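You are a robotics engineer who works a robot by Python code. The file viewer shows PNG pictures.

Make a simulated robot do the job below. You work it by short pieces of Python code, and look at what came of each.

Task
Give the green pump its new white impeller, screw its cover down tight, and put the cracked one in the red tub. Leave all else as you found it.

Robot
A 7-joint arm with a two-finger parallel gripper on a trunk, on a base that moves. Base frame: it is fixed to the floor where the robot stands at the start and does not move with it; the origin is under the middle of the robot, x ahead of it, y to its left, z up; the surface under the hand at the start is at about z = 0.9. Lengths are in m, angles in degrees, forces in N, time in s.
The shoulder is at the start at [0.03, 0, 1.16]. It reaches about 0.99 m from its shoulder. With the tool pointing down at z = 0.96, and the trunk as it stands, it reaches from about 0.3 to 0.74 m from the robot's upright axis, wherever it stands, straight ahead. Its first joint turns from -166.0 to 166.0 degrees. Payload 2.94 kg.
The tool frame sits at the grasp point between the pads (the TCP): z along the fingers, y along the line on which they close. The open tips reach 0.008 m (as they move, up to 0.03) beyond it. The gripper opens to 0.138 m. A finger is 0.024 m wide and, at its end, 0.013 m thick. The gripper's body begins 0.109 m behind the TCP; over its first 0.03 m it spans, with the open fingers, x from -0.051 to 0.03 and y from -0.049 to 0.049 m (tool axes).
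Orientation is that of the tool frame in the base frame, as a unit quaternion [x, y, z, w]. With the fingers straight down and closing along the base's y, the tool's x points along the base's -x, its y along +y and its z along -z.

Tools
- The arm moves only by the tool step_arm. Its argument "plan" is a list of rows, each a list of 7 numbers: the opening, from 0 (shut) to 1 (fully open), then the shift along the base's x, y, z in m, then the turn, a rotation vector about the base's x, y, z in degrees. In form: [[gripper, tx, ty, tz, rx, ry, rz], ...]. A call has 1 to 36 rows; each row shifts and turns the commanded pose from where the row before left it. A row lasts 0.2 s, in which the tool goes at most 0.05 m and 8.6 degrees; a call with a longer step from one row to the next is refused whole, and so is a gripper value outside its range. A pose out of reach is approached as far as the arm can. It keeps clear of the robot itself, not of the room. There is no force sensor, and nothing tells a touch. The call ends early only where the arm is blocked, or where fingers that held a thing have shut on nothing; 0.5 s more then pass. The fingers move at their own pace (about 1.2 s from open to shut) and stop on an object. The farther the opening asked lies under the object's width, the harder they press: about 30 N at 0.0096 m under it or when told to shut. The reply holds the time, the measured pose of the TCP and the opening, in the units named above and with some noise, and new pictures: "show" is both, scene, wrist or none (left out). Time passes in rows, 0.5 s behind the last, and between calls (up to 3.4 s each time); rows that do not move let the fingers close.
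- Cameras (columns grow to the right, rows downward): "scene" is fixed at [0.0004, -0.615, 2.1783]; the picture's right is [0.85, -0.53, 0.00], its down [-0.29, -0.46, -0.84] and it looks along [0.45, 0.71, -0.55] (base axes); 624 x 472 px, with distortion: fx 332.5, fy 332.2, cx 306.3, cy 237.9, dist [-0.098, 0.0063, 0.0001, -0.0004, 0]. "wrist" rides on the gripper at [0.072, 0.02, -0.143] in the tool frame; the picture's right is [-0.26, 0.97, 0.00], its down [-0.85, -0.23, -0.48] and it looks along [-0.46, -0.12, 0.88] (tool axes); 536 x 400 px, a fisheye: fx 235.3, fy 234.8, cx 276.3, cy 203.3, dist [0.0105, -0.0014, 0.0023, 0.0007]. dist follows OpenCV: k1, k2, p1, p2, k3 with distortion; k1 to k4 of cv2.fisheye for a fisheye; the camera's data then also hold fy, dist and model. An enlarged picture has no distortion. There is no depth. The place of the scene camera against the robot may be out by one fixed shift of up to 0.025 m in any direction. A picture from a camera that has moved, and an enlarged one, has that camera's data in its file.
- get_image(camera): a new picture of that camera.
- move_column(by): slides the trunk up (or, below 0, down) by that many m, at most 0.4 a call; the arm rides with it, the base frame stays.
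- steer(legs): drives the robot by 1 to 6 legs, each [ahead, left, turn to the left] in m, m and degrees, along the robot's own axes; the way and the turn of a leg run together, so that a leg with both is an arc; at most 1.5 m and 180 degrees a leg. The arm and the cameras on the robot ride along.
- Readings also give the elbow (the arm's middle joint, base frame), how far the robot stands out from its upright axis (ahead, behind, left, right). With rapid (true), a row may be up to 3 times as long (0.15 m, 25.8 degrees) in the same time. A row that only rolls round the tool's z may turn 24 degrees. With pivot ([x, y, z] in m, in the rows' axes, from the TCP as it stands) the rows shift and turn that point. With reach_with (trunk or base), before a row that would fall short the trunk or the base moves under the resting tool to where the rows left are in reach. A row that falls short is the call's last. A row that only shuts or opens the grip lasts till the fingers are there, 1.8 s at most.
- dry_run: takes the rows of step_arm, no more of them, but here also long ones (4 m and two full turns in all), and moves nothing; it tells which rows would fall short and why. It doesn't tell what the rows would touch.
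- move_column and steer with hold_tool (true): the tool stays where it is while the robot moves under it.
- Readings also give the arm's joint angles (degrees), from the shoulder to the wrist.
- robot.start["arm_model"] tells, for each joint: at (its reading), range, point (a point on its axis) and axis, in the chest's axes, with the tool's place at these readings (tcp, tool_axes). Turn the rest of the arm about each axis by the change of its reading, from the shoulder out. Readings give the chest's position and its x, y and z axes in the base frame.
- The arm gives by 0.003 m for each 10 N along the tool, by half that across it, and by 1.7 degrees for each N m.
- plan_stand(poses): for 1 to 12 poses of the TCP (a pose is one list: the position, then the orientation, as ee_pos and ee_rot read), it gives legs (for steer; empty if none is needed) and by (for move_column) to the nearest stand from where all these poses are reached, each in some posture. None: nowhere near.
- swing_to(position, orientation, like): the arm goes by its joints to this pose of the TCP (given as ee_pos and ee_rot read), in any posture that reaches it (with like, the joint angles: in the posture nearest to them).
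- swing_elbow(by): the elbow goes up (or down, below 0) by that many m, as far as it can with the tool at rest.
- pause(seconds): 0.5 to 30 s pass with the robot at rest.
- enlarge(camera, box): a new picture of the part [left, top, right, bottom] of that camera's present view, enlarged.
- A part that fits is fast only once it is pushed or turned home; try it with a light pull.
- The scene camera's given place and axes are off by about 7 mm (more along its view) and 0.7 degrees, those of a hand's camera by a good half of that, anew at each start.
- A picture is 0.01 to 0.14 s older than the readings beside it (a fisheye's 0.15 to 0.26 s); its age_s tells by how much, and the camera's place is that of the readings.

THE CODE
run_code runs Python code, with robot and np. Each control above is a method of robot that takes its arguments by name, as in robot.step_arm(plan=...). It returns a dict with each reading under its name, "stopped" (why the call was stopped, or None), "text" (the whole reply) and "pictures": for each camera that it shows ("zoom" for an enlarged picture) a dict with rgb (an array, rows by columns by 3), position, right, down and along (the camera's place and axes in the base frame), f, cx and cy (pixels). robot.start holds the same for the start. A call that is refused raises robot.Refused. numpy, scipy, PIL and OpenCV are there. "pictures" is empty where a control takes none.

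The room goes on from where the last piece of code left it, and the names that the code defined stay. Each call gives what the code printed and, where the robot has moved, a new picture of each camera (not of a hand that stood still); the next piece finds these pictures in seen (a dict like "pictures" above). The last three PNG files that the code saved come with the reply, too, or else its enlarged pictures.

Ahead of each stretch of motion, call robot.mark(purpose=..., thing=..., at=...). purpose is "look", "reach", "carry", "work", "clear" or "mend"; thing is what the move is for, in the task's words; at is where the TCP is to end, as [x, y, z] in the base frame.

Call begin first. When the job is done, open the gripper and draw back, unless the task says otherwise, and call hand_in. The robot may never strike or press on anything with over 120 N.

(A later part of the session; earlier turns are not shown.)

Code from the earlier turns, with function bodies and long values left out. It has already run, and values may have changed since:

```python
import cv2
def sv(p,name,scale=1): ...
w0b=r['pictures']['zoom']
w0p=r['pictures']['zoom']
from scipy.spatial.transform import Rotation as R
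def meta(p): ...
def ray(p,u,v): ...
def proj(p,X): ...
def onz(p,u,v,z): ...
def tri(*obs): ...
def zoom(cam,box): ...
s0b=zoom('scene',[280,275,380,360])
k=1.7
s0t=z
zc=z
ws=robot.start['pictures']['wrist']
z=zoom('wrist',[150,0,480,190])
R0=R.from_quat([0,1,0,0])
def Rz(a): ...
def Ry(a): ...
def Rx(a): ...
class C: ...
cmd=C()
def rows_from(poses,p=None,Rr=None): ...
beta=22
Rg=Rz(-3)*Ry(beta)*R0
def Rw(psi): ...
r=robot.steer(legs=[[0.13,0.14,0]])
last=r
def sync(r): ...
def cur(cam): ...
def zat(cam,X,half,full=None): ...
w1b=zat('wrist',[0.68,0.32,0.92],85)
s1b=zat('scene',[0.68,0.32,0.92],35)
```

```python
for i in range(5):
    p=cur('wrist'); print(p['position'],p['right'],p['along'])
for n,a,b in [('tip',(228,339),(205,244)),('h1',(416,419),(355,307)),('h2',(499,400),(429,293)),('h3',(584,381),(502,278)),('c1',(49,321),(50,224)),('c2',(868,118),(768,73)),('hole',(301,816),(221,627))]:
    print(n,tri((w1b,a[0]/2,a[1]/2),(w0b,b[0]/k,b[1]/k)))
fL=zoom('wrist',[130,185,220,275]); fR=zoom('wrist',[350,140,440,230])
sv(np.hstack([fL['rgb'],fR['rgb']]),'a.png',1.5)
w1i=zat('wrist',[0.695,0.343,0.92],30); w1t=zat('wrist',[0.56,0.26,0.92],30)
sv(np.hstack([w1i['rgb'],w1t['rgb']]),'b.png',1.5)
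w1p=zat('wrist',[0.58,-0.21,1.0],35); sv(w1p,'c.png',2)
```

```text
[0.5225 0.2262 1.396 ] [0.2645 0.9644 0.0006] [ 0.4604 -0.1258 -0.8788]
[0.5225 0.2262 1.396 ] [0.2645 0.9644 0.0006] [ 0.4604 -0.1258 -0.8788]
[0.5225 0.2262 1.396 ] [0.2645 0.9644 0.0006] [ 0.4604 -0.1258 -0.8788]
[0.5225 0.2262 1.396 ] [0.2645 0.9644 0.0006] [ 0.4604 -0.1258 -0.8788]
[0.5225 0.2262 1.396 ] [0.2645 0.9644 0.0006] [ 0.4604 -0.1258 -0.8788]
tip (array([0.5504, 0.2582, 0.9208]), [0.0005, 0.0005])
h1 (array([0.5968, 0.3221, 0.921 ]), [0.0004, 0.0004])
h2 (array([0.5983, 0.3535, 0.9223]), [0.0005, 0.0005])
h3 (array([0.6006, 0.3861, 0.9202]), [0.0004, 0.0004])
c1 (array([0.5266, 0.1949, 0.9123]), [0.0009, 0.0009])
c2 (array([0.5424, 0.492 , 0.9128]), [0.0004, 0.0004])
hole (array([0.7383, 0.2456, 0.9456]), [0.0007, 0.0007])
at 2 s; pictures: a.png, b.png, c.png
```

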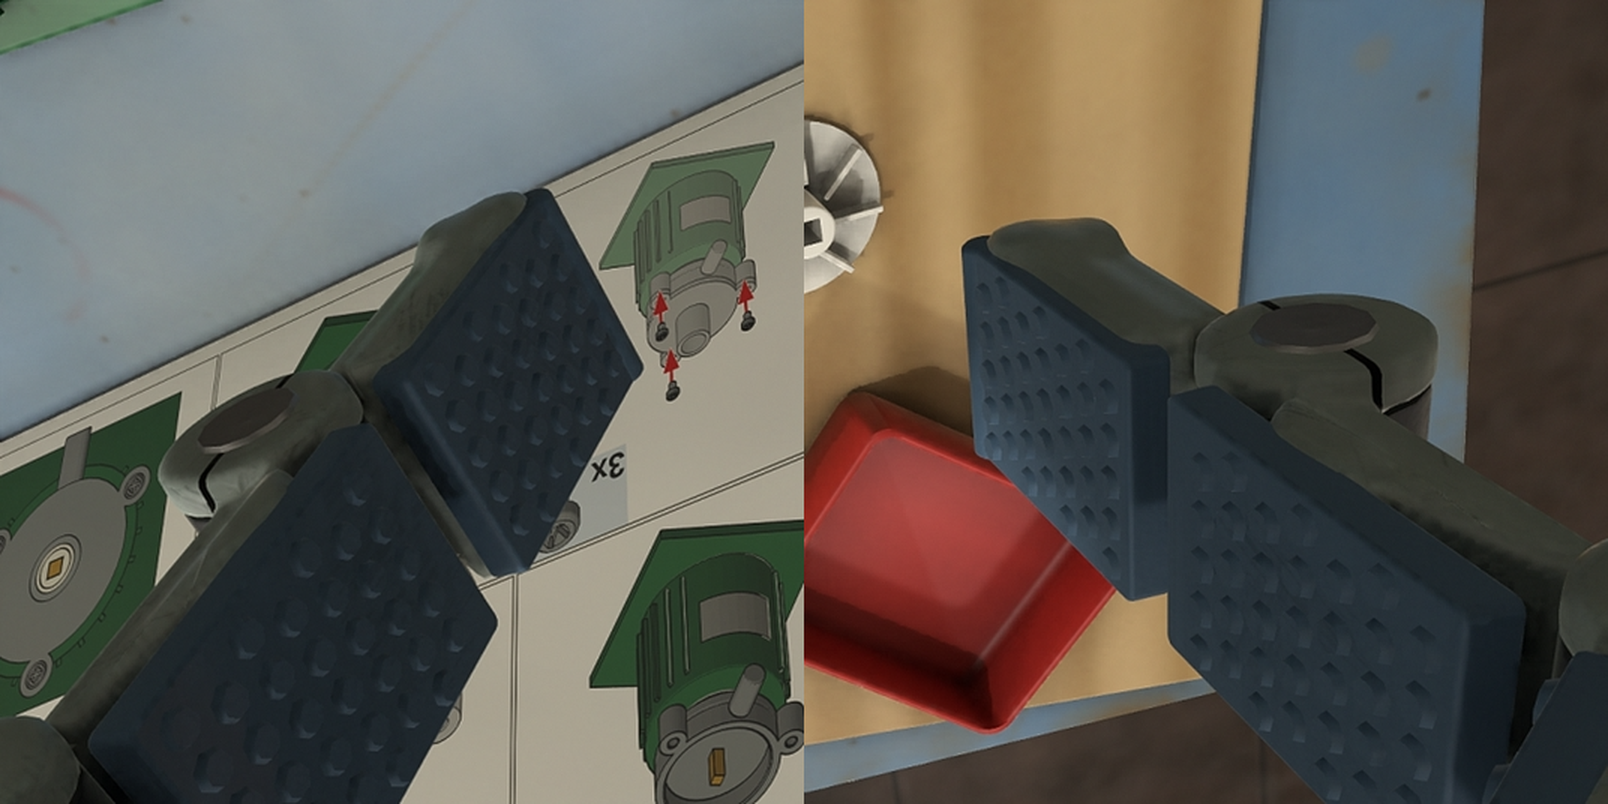

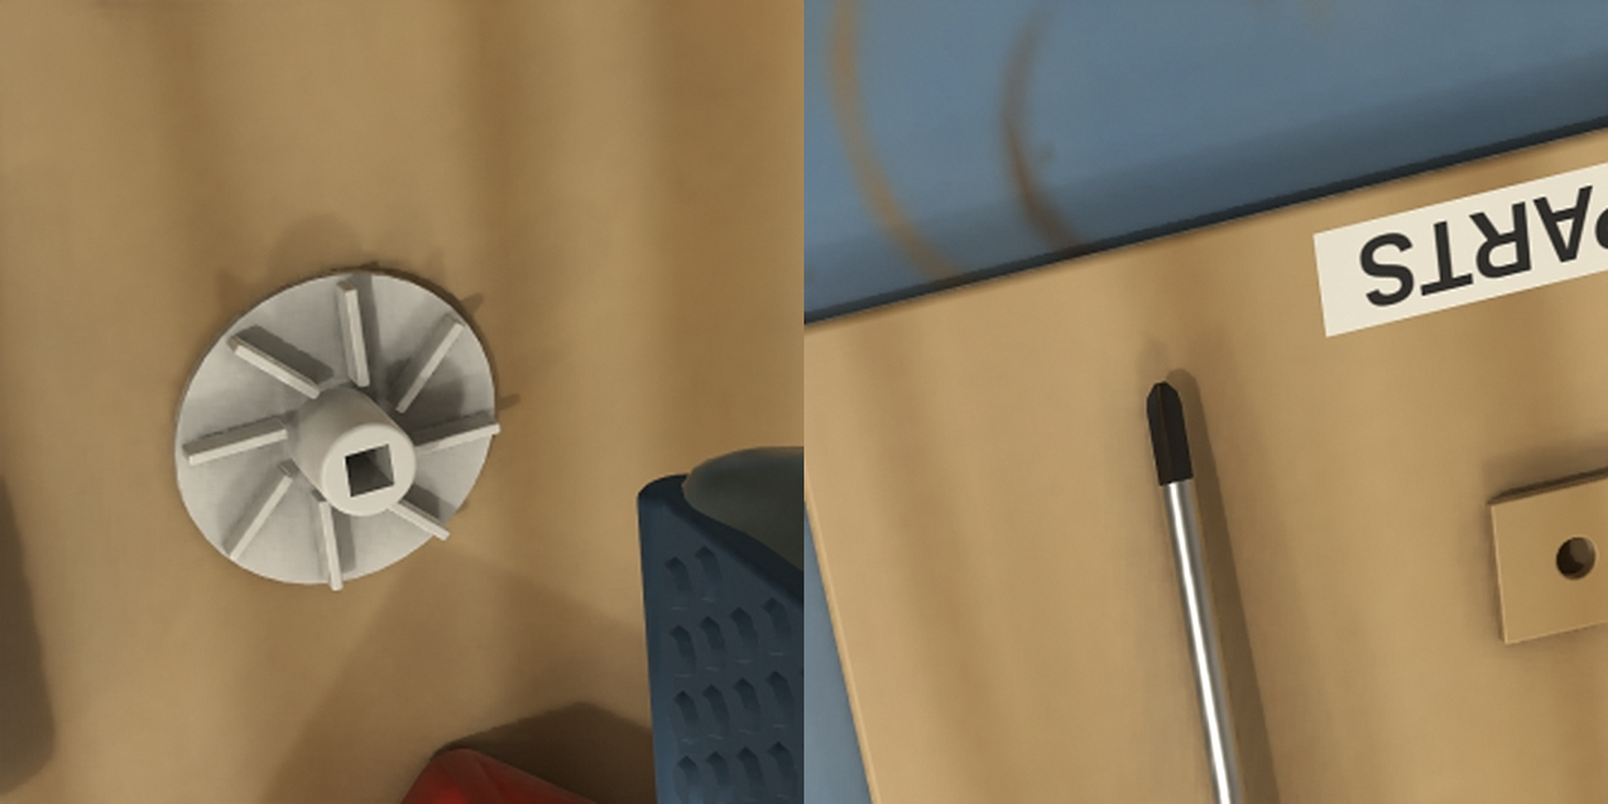

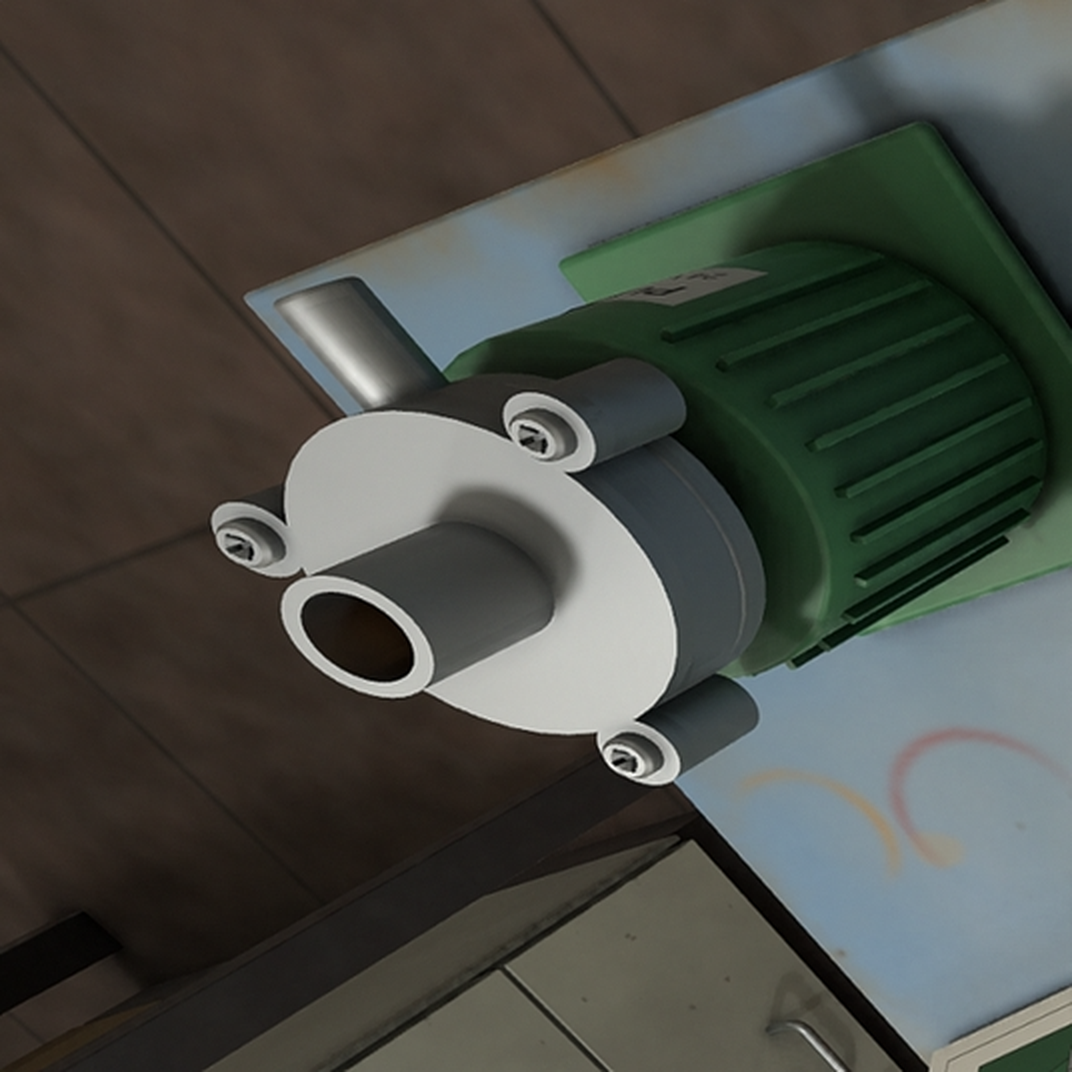

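```python
def camtool(p,r):
    Rt=R.from_quat(r['ee_rot']); M=np.stack([p['right'],p['down'],p['along']],1)
    return Rt.inv().apply(p['position']-np.array(r['ee_pos'])), Rt.inv()*R.from_matrix(M)
for p,r_ in [(w1b,last),(w0b,robot.start)]:
    t,Q=camtool(p,r_); print(t,Q.as_matrix().T)
ct0,cR0=camtool(w1b,last)
def intool(p,t=None,Q=None):
    t=ct0 if t is None else t; Q=cR0 if Q is None else Q
    q=dict(p); M=Q.as_matrix(); q.update(position=t,right=M[:,0],down=M[:,1],along=M[:,2]); return q
padobs=[(fL,549/1.5,189/1.5,1,-1,0),(fL,645/1.5,372/1.5,-1,-1,0),(fR,158/1.5,240/1.5,1,1,0),(fR,172/1.5,453/1.5,-1,1,0),(fL,383/1.5,385/1.5,1,-1,1),(fL,526/1.5,573/1.5,-1,-1,1),(fR,330/1.5,362/1.5,1,1,1),(fR,329/1.5,600/1.5,-1,1,1)]
for p,u,v,sx,sy,b in padobs:
    o,d=ray(intool(p),u,v); print(sx,sy,b,o+d*(sy*0.0691-o[1])/d[1])
for n,u,v,h in [('tip',228,339,.925),('sh',267,607,.927),('end',308,838,.928),('hl',254,735,.928),('hr',328,722,.928),('nl',251,675,.928),('nr',310,663,.928)]:
    print(n,onz(w1b,u/2,v/2,h))
```

```text
[ 0.0742  0.0172 -0.1415] [[-0.2626  0.9649 -0.0006]
 [-0.8478 -0.2311 -0.4773]
 [-0.4607 -0.1248  0.8787]]
[ 0.0728  0.0184 -0.1424] [[-0.2605  0.9655 -0.0013]
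 [-0.8494 -0.2298 -0.4751]
 [-0.459  -0.1226  0.8799]]
1 -1 0 [ 0.0137 -0.0691  0.0057]
-1 -1 0 [-0.0101 -0.0691  0.0055]
1 1 0 [0.0124 0.0691 0.0094]
-1 1 0 [-0.0125  0.0691  0.0096]
1 -1 1 [ 0.0155 -0.0691 -0.0312]
-1 -1 1 [-0.0084 -0.0691 -0.0283]
1 1 1 [ 0.0136  0.0691 -0.0274]
-1 1 1 [-0.0098  0.0691 -0.0266]
tip [0.5505 0.2576 0.925 ]
sh [0.6514 0.2507 0.927 ]
end [0.759  0.2468 0.928 ]
hl [0.7041 0.2337 0.928 ]
hr [0.7067 0.2658 0.928 ]
nl [0.6775 0.2382 0.928 ]
nr [0.679  0.2632 0.928 ]
at 2 s; pictures: none, as the robot has not moved
```

```python
from scipy.spatial.transform import Slerp
from scipy.ndimage import gaussian_filter1d
W=0.138
LOG=[]
def plan_path(wps,vmax=0.04,amax=8.0,blend=0.6,ease=True):
    # wps: list of (g, pos, R); smooth, time-parametrised poses
    G=[cmd.g]+[w[0] for w in wps]; P=[cmd.p]+[np.array(w[1],float) for w in wps]; Q=[cmd.R]+[w[2] for w in wps]
    T=[0]
    for i in range(1,len(P)):
        T.append(T[-1]+max(np.linalg.norm(P[i]-P[i-1])/(wps[i-1][3] if len(wps[i-1])>3 else vmax),np.degrees((Q[i]*Q[i-1].inv()).magnitude())/amax,0.3))
    T=np.array(T); dt=0.02; pad=2.5*blend
    t=np.arange(-pad,T[-1]+pad+dt,dt); tc=np.clip(t,0,T[-1])
    X=np.stack([np.interp(tc,T,np.array(P)[:,j]) for j in range(3)]+[np.interp(tc,T,G)],1)
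    q=Slerp(T,R.concatenate(Q))(tc).as_quat()
    for i in range(1,len(q)):
        if q[i]@q[i-1]<0:q[i]*=-1
    Y=np.hstack([X,q])
    if blend>0: Y=gaussian_filter1d(Y,blend/dt,axis=0,mode='nearest')
    t0,t1=-blend,T[-1]+blend
    n=int(np.ceil(t1-t0-1e-9)); ts=np.linspace(t0,t1,n+1)[1:]
    Z=np.stack([np.interp(ts,t,Y[:,j]) for j in range(8)],1)
    out=[(float(np.clip(z[3],0,1)),z[:3],R.from_quat(z[4:])) for z in Z]
    out[-1]=(G[-1],P[-1],Q[-1])
    return out
def run(poses,quiet=False,check=True,**kw):
    global last
    for i in range(0,len(poses),36):
        ch=poses[i:i+36]; rows=rows_from(ch)
        if check:
            d=robot.dry_run(plan=rows)['text']
            if 'every row is in reach' not in d: raise Exception('DRY: '+d)
        r=robot.step_arm(plan=rows,**kw); last=r
        cmd.g,cmd.p,cmd.R=ch[-1][0],np.array(ch[-1][1],float),ch[-1][2]
        e=np.array(r['ee_pos'])-cmd.p; er=(R.from_quat(r['ee_rot'])*cmd.R.inv()).as_rotvec(degrees=True)
        LOG.append(dict(p=cmd.p.copy(),R=cmd.R,g=cmd.g,r={a:b for a,b in r.items() if a!='pictures'},cam=meta(cur('wrist'))))
        if not quiet or r['stopped']: print(f"t={r['time']} n={len(rows)} pos",np.array(r['ee_pos']),'err mm',np.round(e*1000,1),'rot err',np.round(er,2),'open',r['opening'],'J',r['joint angles'],'STOP '+str(r['stopped']) if r['stopped'] else '')
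        if r['stopped']:
            print(r['text']); sync(r); raise Exception('stopped')
    return r
def go(*wps,**kw):
    k2={a:kw.pop(a) for a in list(kw) if a in('vmax','amax','blend')}
    return run(plan_path(list(wps),**k2),**kw)
_zoom=zoom
def zoom(cam,box):
    z=robot.enlarge(camera=cam,box=[int(round(b)) for b in box])['pictures']['zoom']; z['log']=len(LOG)-1; z['cam']=cam; return z
beta=22; Rg=Rz(-3)*Ry(beta)*R0
Hc=np.array([0.715,0.2492,0.928]); zt=Rg.apply([0,0,1])
Pg=Hc-zt*0.019
print(Pg)
go((0.06/W,Pg-zt*0.055,Rg))
w2=cur('wrist')
w2f=zoom('wrist',[200,120,340,260]); sv(w2f,'a.png',2)
w2b=zoom('wrist',[200,0,420,220]); sv(w2b,'b.png',2)
s2=zat('scene',[0.715,0.25,0.96],26); sv(s2,'c.png',1.5)
```

```text
[0.7221 0.2488 0.9456]
t=4.3 n=9 pos [0.744  0.2471 0.9952] err mm [ 1.3 -0.6 -1.4] rot err [0.13 0.14 0.06] open 0.0607 J [-9.2, 65.8, -2.1, 34.5, 6.2, 101.4, 10.8]
at 4 s; pictures: scene, wrist, a.png, b.png, c.png
```

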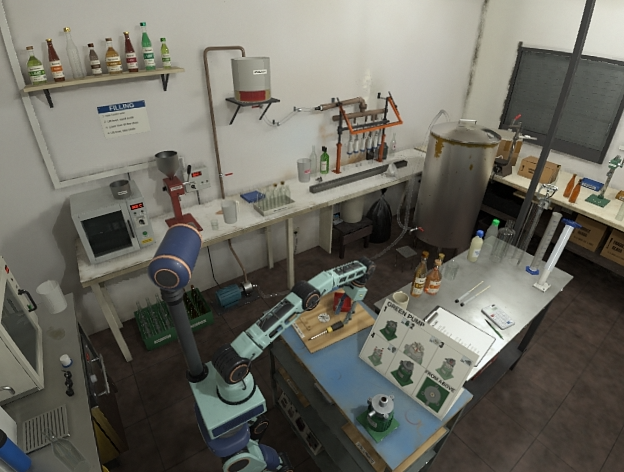

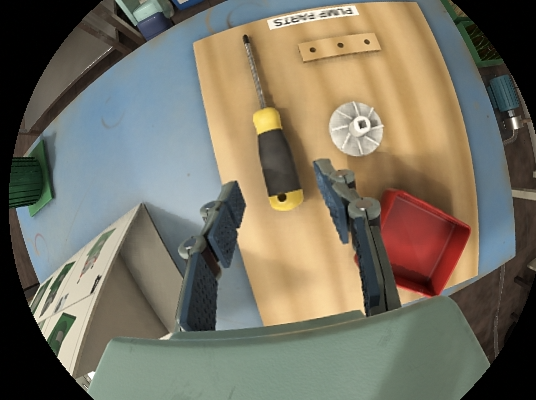

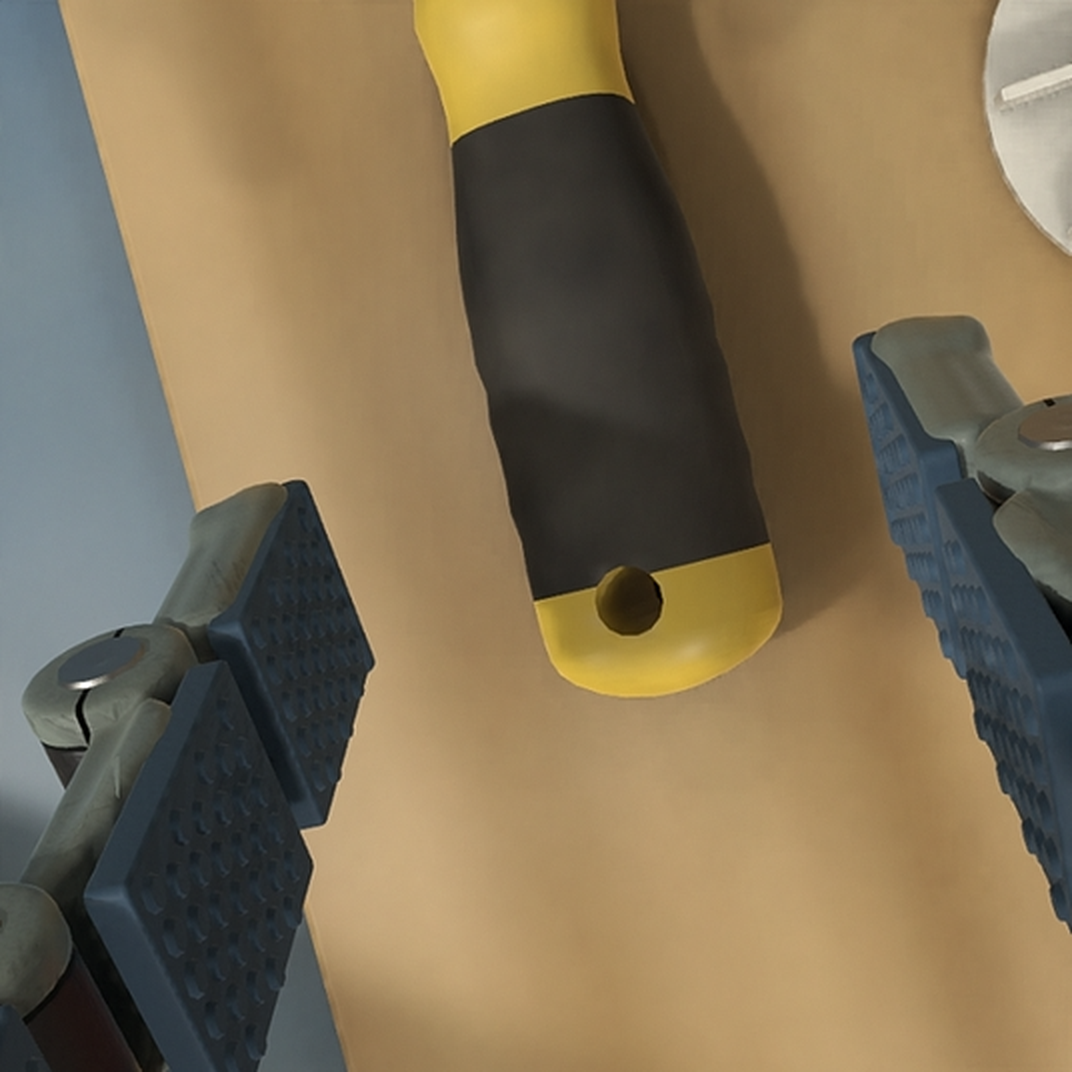

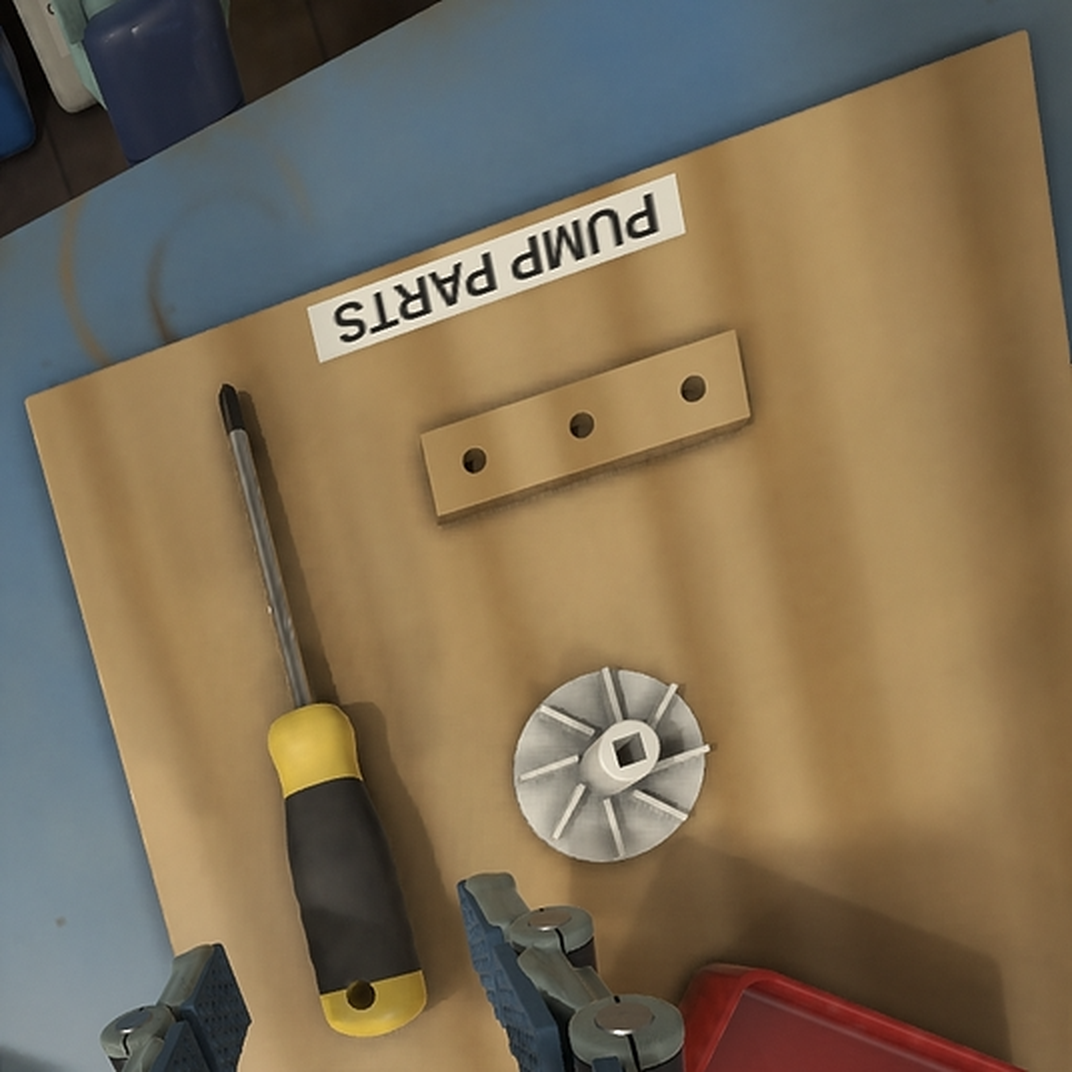

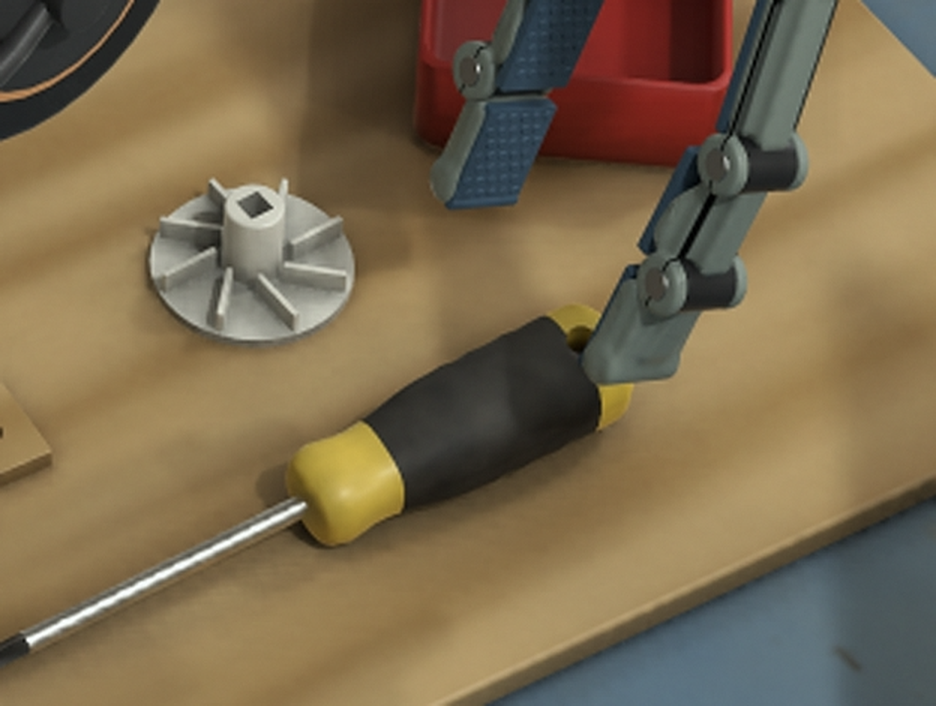

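```python
t,Q=camtool(w2,last); print(t,Q.as_matrix().T)
print(camtool(w2,dict(ee_pos=cmd.p,ee_rot=cmd.R.as_quat()))[0])
for n,a,b,c in [('tip',(228,339),(205,244),(226,383)),('h1',(416,419),(355,307),(474,460)),('h2',(499,400),(429,293),(581.5,425)),('h3',(584,381),(502,278),(693,388)),('c1',(49,321),(50,224),(26,397)),('c2',(868,118),(768,73),(1027,30)),('hole',(301,816),(221,627),(360,995))]:
    print(n,tri((w1b,a[0]/2,a[1]/2),(w0b,b[0]/k,b[1]/k),(w2b,c[0]/2,c[1]/2)))
print('hub',tri((w1b,499/2,662/2),(w2b,630/2,750/2)))
for u,v,sx,sy in [(303,481,1,-1),(376,664,-1,-1),(852,340,1,1),(243,642,1,-1),(326,825,-1,-1)]:
    o,d=ray(intool(w2f),u/2,v/2); print(sx,sy,o+d*(sy*0.03035-o[1])/d[1], o+d*(sx*0.012+0.001-o[0])/d[0])
for u,v in [(478,370),(716,325),(534,600),(770,543)]: print(onz(w2f,u/2,v/2,0.927))
```

```text
[ 0.0736  0.0196 -0.1424] [[-0.2614  0.9652 -0.001 ]
 [-0.8489 -0.2304 -0.4756]
 [-0.4593 -0.1235  0.8796]]
[ 0.0715  0.0187 -0.1418]
tip (array([0.5519, 0.2594, 0.9139]), [0.0014, 0.0014, 0.0007])
h1 (array([0.5993, 0.3249, 0.913 ]), [0.0017, 0.0014, 0.0007])
h2 (array([0.6012, 0.3574, 0.9132]), [0.0019, 0.0014, 0.0008])
h3 (array([0.6029, 0.3898, 0.9131]), [0.0017, 0.0009, 0.0009])
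c1 (array([0.5275, 0.1951, 0.9073]), [0.0012, 0.0014, 0.0006])
c2 (array([0.5437, 0.4966, 0.9074]), [0.0019, 0.0002, 0.0016])
hole (array([0.7444, 0.2468, 0.937 ]), [0.0018, 0.0022, 0.0017])
hub (array([0.6998, 0.3412, 0.9286]), [0.0013, 0.0013])
1 -1 [ 0.0146 -0.0304  0.0237] [ 0.013  -0.0317  0.0283]
-1 -1 [-0.0092 -0.0304  0.0249] [-0.011  -0.0314  0.0284]
1 1 [0.0085 0.0303 0.0405] [0.013  0.0295 0.0281]
1 -1 [ 0.0145 -0.0304 -0.0121] [ 0.013  -0.0316 -0.0088]
-1 -1 [-0.0067 -0.0304 -0.0107] [-0.011  -0.0329 -0.0037]
[0.7106 0.2348 0.927 ]
[0.7145 0.2673 0.927 ]
[0.7428 0.2328 0.927 ]
[0.7446 0.266  0.927 ]
at 4 s; pictures: none, as the robot has not moved
```

```python
Pg=np.array([0.7235,0.2505,0.9430])
robot.mark(purpose='reach',thing='screwdriver',at=Pg.tolist())
ps=plan_path([(0.052/W,Pg,Rg)],vmax=0.025)
ps+=[(0.052/W,Pg,Rg),(0.0,Pg,Rg)]
run(ps)
w3f=zoom('wrist',[200,120,340,260]); sv(w3f,'a.png',2)
s3=zat('scene',[0.715,0.25,0.95],26); sv(s3,'c.png',1.5)
```

```text
t=6.1 n=6 pos [0.7237 0.2513 0.9424] err mm [ 0.2  0.8 -0.6] rot err [ 0.01 -0.08  0.08] open 0.033 J [-10.0, 62.9, -2.1, 49.0, 6.1, 89.6, 10.2]
at 6 s; pictures: scene, wrist, a.png, c.png
```

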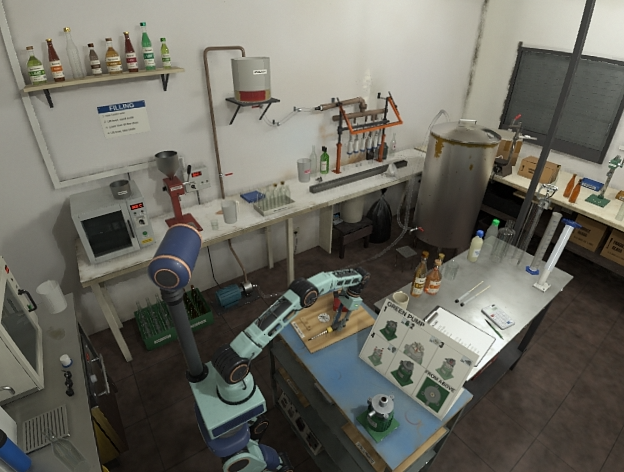

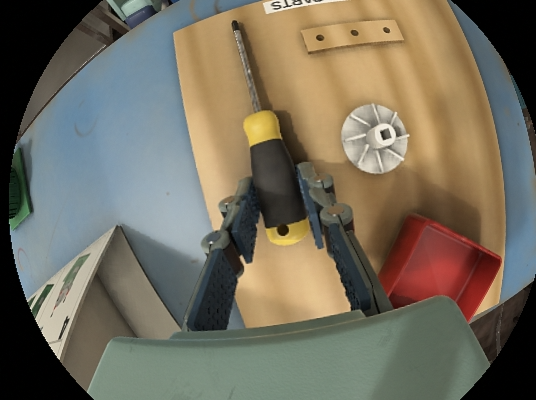

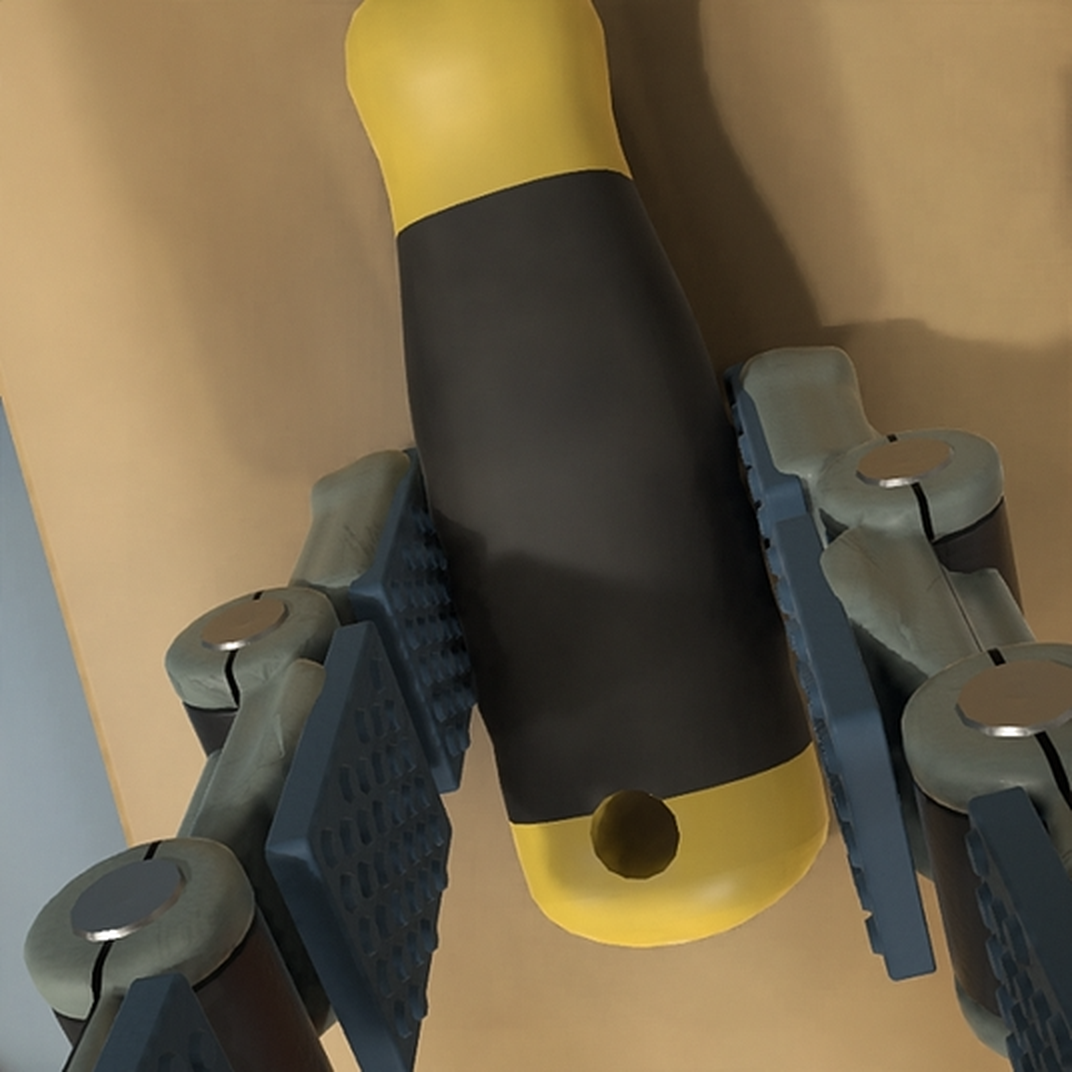

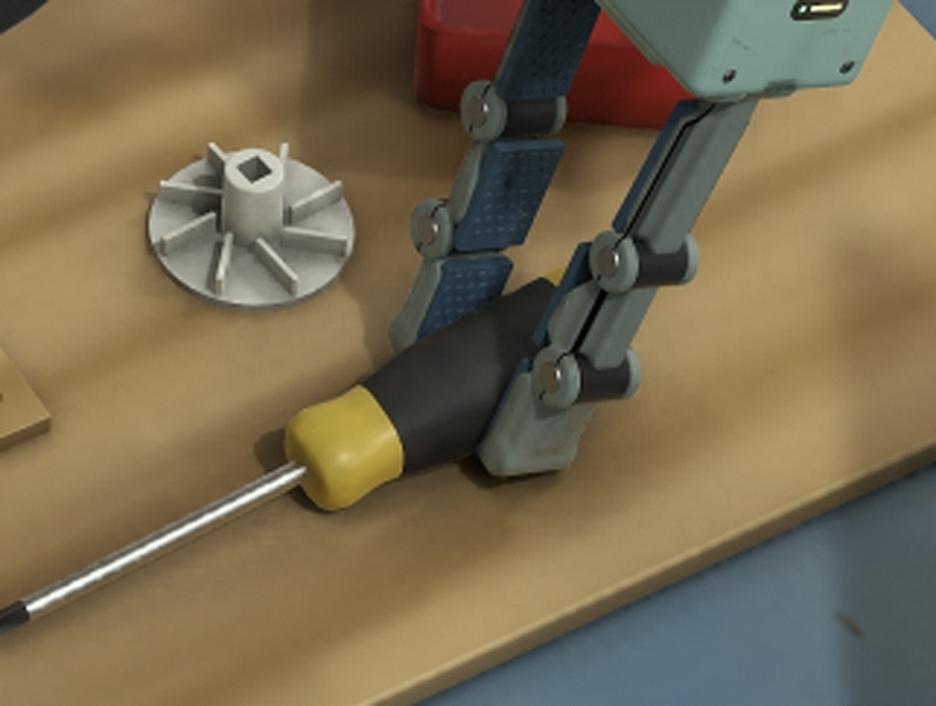

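```python
def topview(p,c,half,n=500,grid=None):
    # picture: up = +x, left = +y
    s=(np.arange(n)+0.5-n/2)*2*half/n
    yy,xx=np.meshgrid(-s,-s); X=np.stack([c[0]+xx,c[1]+yy,np.full_like(xx,c[2])],-1).reshape(-1,3)
    uv=proj(p,X).reshape(n,n,2).astype(np.float32)
    im=cv2.remap(p['rgb'],uv[...,0],uv[...,1],cv2.INTER_CUBIC)
    return im
def zavg(cam,box,n=4):
    zs=[zoom(cam,box) for i in range(n)]; z=zs[0]; z['rgb']=np.mean([q['rgb'].astype(float) for q in zs],0).round().astype(np.uint8); return z
def gam(im,g=0.6): return (255*((im['rgb'] if isinstance(im,dict) else im)/255.)**g).astype(np.uint8)
w3b=zoom('wrist',[170,0,420,180]); sv(w3b,'a.png',2)
w3t=zavg('wrist',[220,10,252,42]); print(w3t['f']); sv(gam(w3t),'b.png',1.5)
ims=[];ims2=[]
for (u,v),(a,b) in zip([(237,207),(549,557),(650,176)],[(531,437),(238,547),(624,762)]):
    X,e=tri((s0t,u/1.5,v/1.5),(w1p,a/2,b/2)); print(X,e)
    Xs=onz(s0t,u/1.5,v/1.5,1.028); Xw=onz(w1p,a/2,b/2,1.028); print(Xs,Xw)
    ims.append(topview(s0t,Xs,0.008,400)); ims2.append(topview(w1p,Xw,0.008,400))
sv(np.vstack([np.hstack(ims),np.hstack(ims2)]),'c.png')
```

```text
1940.7
[ 0.55   -0.1727  1.038 ] [0.006, 0.006]
[ 0.5613 -0.1696  1.028 ] [ 0.5451 -0.18    1.028 ]
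[ 0.5541 -0.2533  1.0369] [0.0059, 0.0059]
[ 0.5649 -0.2512  1.028 ] [ 0.5492 -0.2608  1.028 ]
[ 0.6218 -0.2107  1.0367] [0.0062, 0.0062]
[ 0.6336 -0.2077  1.028 ] [ 0.6179 -0.217   1.028 ]
at 6 s; pictures: a.png, b.png, c.png
```

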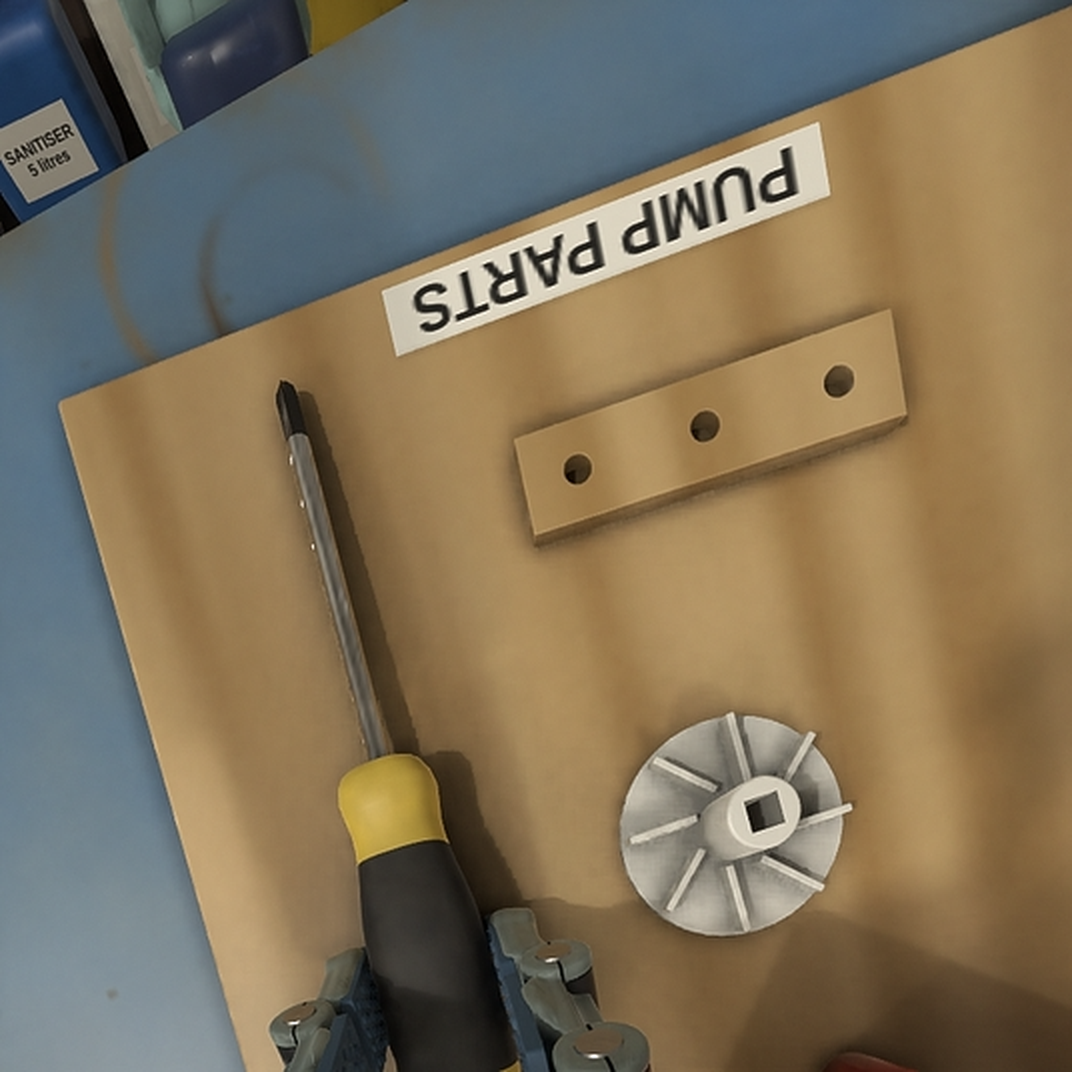

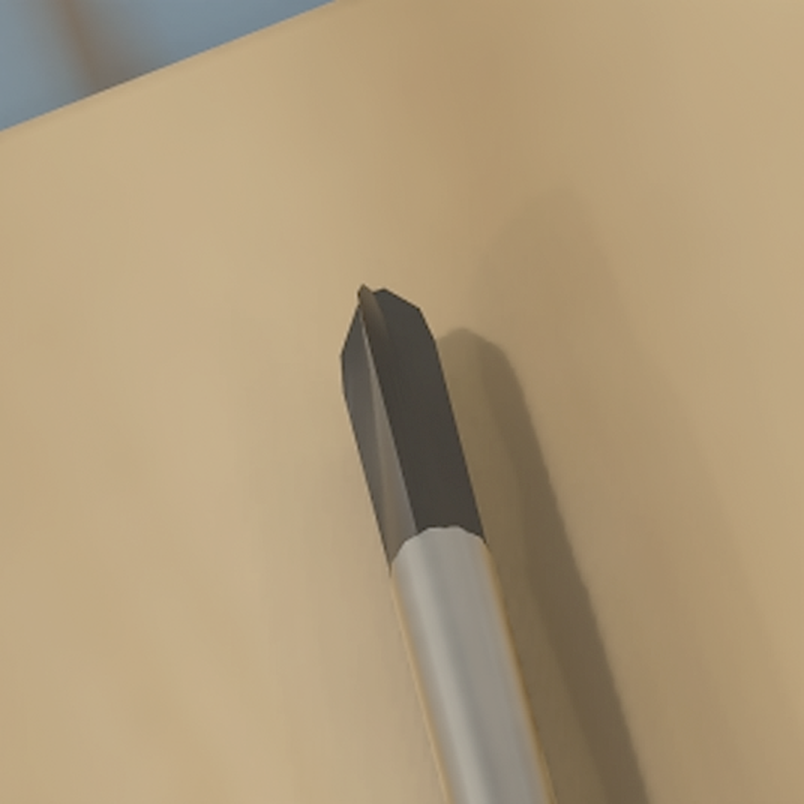

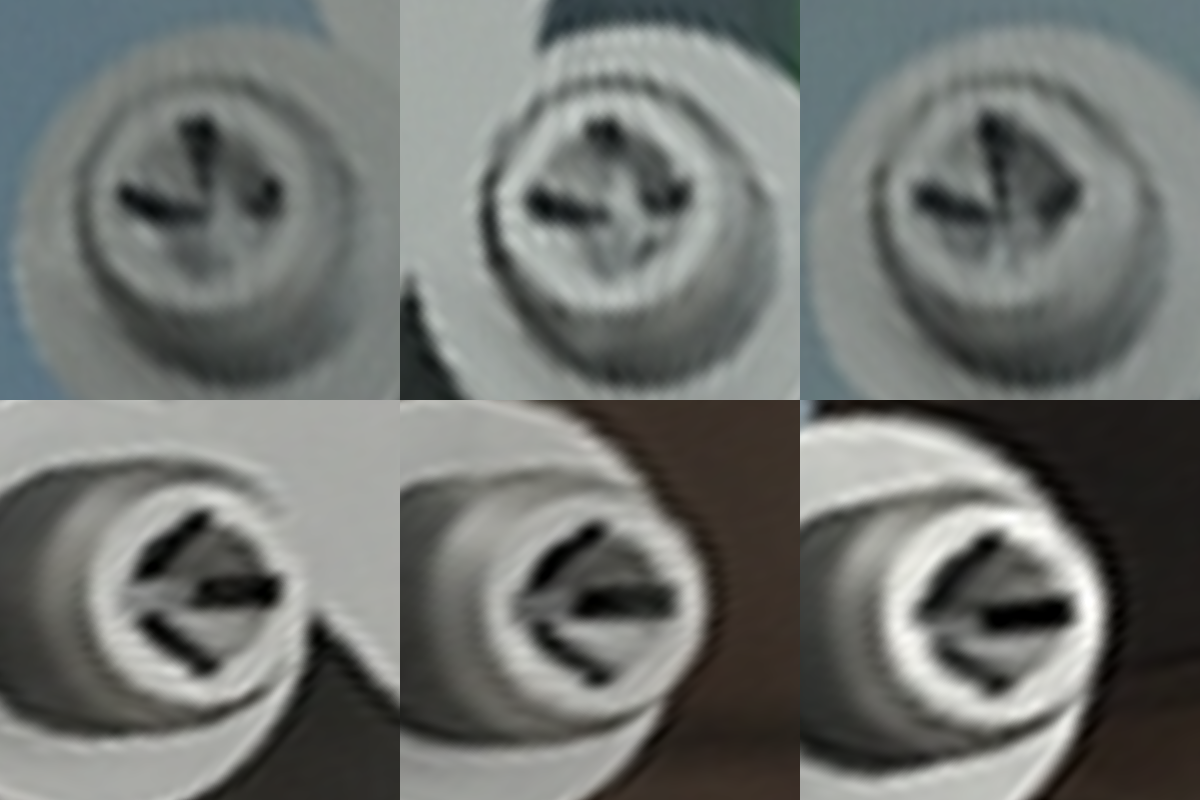

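```python
w0b['log']=w0p['log']='s0'
for z_ in (w1b,w1p,w1i,w1t,fL,fR): z_['log']='s1'
LX={'s0':dict(r=robot.start,cam=meta(w0b)),'s1':dict(r=dict(ee_pos=[0.5967,0.2089,1.2545],ee_rot=[0.001,1,0,0]),cam=meta(w1b))}
def L(i): return LX[i] if isinstance(i,str) else LOG[i]
def nominal():
    c=[camtool(l['cam'],l['r']) for l in list(LX.values())+LOG]
    return np.array([a for a,b in c]),R.concatenate([b for a,b in c])
ts,Qs=nominal(); print(ts, (Qs*Qs.mean().inv()).as_rotvec(degrees=True))
ctn=ts.mean(0); cRn=Qs.mean()
def toolpose(i):
    l=L(i); c=l['cam']; Rc=R.from_matrix(np.stack([c['right'],c['down'],c['along']],1))
    R1=Rc*cRn.inv(); R2=R.from_quat(l['r']['ee_rot']); Rm=R.concatenate([R1,R2]).mean()
    p1=np.array(c['position'])-R1.apply(ctn)
    return (p1+np.array(l['r']['ee_pos']))/2,Rm
for i in range(len(LOG)):
    l=LOG[i]; t,Q=camtool(l['cam'],dict(ee_pos=l['p'],ee_rot=l['R'].as_quat())); print(t,(Q*cRn.inv()).as_rotvec(degrees=True))
print(last['text'])
```

```text
[[ 0.0728  0.0184 -0.1424]
 [ 0.0742  0.0172 -0.1415]
 [ 0.0736  0.0196 -0.1424]
 [ 0.0737  0.0188 -0.1404]] [[-0.0499  0.0835 -0.0816]
 [ 0.0275 -0.0431  0.0459]
 [-0.0237  0.0553 -0.0275]
 [ 0.0461 -0.0957  0.0632]]
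[ 0.0715  0.0187 -0.1418] [-0.118   0.2063 -0.1262]
[ 0.0736  0.0195 -0.1398] [ 0.0583 -0.1726 -0.0147]
time: 6.1
ee_pos: [0.7237, 0.2513, 0.9424]
ee_rot: [0.025, 0.981, 0.005, -0.19]
opening: 0.033
joint angles: [-10.0, 62.9, -2.1, 49.0, 6.1, 89.6, 10.2]
elbow: [0.4917, 0.1964, 1.2936]
joints allow a turn about the tool's z of: [180.0, -200.0]
trunk travel left (down, up): [-0.38, 0.073]
robot x, y, heading: [0.1325, 0.1416, -0.1]
stands out: [0.745, 0.283, 0.283, 0.283]
chest position: [0.1296, 0.1412, 1.161]
chest axes: [[1.0, -0.0033, 0.0], [0.0033, 1.0, 0.0], [0.0, 0.0, 1.0]]
at 6 s; pictures: none, as the robot has not moved
```

```python
pt,Rt=toolpose(1)
tipw=onz(w3t,372/1.5,290/1.5,0.914); print(tipw)
tipT=Rt.inv().apply(tipw-pt); hT=Rt.inv().apply(np.array([0.7165,0.2513,0.923])-pt); print(tipT,hT)
axT=(tipT-hT)/np.linalg.norm(tipT-hT); print(axT,np.degrees(np.arctan2(axT[2],axT[0])))
def Rw(psi):
    Rb=Ry(-90+25)*R0; a=Rb.apply(axT); v=np.cross(a,[0,0,-1.]); return Rz(psi)*R.from_rotvec(v)*Rb
def at_tip(X,psi): 
    Q=Rw(psi); return (0.0,np.array(X)-Q.apply(tipT),Q)
SA=np.array([0.549,-0.178,1.028])
tgt=at_tip(SA+[0,0,0.03],-93); print(tgt[1])
robot.mark(purpose='carry',thing='screwdriver',at=tgt[1].tolist())
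sl=Slerp([0,1],R.concatenate([Rg,tgt[2]]))
ps=plan_path([(0,Pg+[0,0,0.05],Rg,0.03),(0,[0.66,0.21,1.11],sl(0.25)),(0,[0.57,0.06,1.235],sl(0.7)),(0,tgt[1]+[0,0.02,0.012],sl(1)),tgt+(0.02,)])
for g,p,Q in ps: print(p,p+Q.apply(tipT))
run(ps)
w4=zavg('wrist',[190,0,280,90]); sv(w4,'a.png',2)
s4=zat('scene',[0.57,-0.2,1.12],45); sv(s4,'b.png',2)
s4t=zavg('scene',[358,384,402,418]); sv(s4t,'c.png',2)
```

```text
[0.5516 0.2587 0.914 ]
[ 0.1493 -0.0014  0.09  ] [-0.0005 -0.0004  0.0201]
[ 0.9063 -0.0062  0.4226] 24.996412262699398
[ 0.5503 -0.1596  1.2313]
[0.7234 0.2505 0.9571] [0.5515 0.2581 0.9295]
[0.7216 0.2493 0.9835] [0.5499 0.2582 0.9545]
[0.7117 0.243  1.0135] [0.542  0.2585 0.9765]
[0.6958 0.2328 1.0441] [0.5308 0.258  0.9938]
[0.6791 0.2221 1.0747] [0.5207 0.2558 1.0102]
[0.6631 0.2096 1.1032] [0.5129 0.2501 1.0245]
[0.6489 0.1911 1.1252] [0.5085 0.2365 1.0324]
[0.6357 0.1695 1.1437] [0.5064 0.2179 1.0373]
[0.6226 0.1477 1.1619] [0.5055 0.197  1.0426]
[0.6095 0.1258 1.1801] [0.5055 0.174  1.0488]
[0.5964 0.104  1.1984] [0.5061 0.149  1.0562]
[0.5834 0.0819 1.2163] [0.5073 0.1219 1.0647]
[0.5724 0.0562 1.2308] [0.5103 0.0895 1.0713]
[0.5664 0.0216 1.2364] [0.5173 0.047  1.071 ]
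[ 0.5624 -0.0168  1.2382] [ 0.5257 -0.0002  1.0686]
[ 0.5586 -0.0554  1.2398] [ 0.5338 -0.0488  1.0674]
[ 0.5548 -0.0938  1.2414] [ 0.5412 -0.0982  1.0676]
[ 0.5516 -0.1289  1.2411] [ 0.5468 -0.1431  1.0675]
[ 0.5504 -0.151   1.2359] [ 0.5488 -0.169   1.0625]
[ 0.5503 -0.1596  1.2313] [ 0.549 -0.178  1.058]
t=10.6 n=20 pos [ 0.5498 -0.1595  1.227 ] err mm [-0.5  0.1 -4.3] rot err [-0.32 -0.09  0.02] open 0.033 J [-23.8, 11.9, -34.9, 114.0, -66.6, 66.8, 118.1]
at 11 s; pictures: scene, wrist, a.png, b.png, c.png
```

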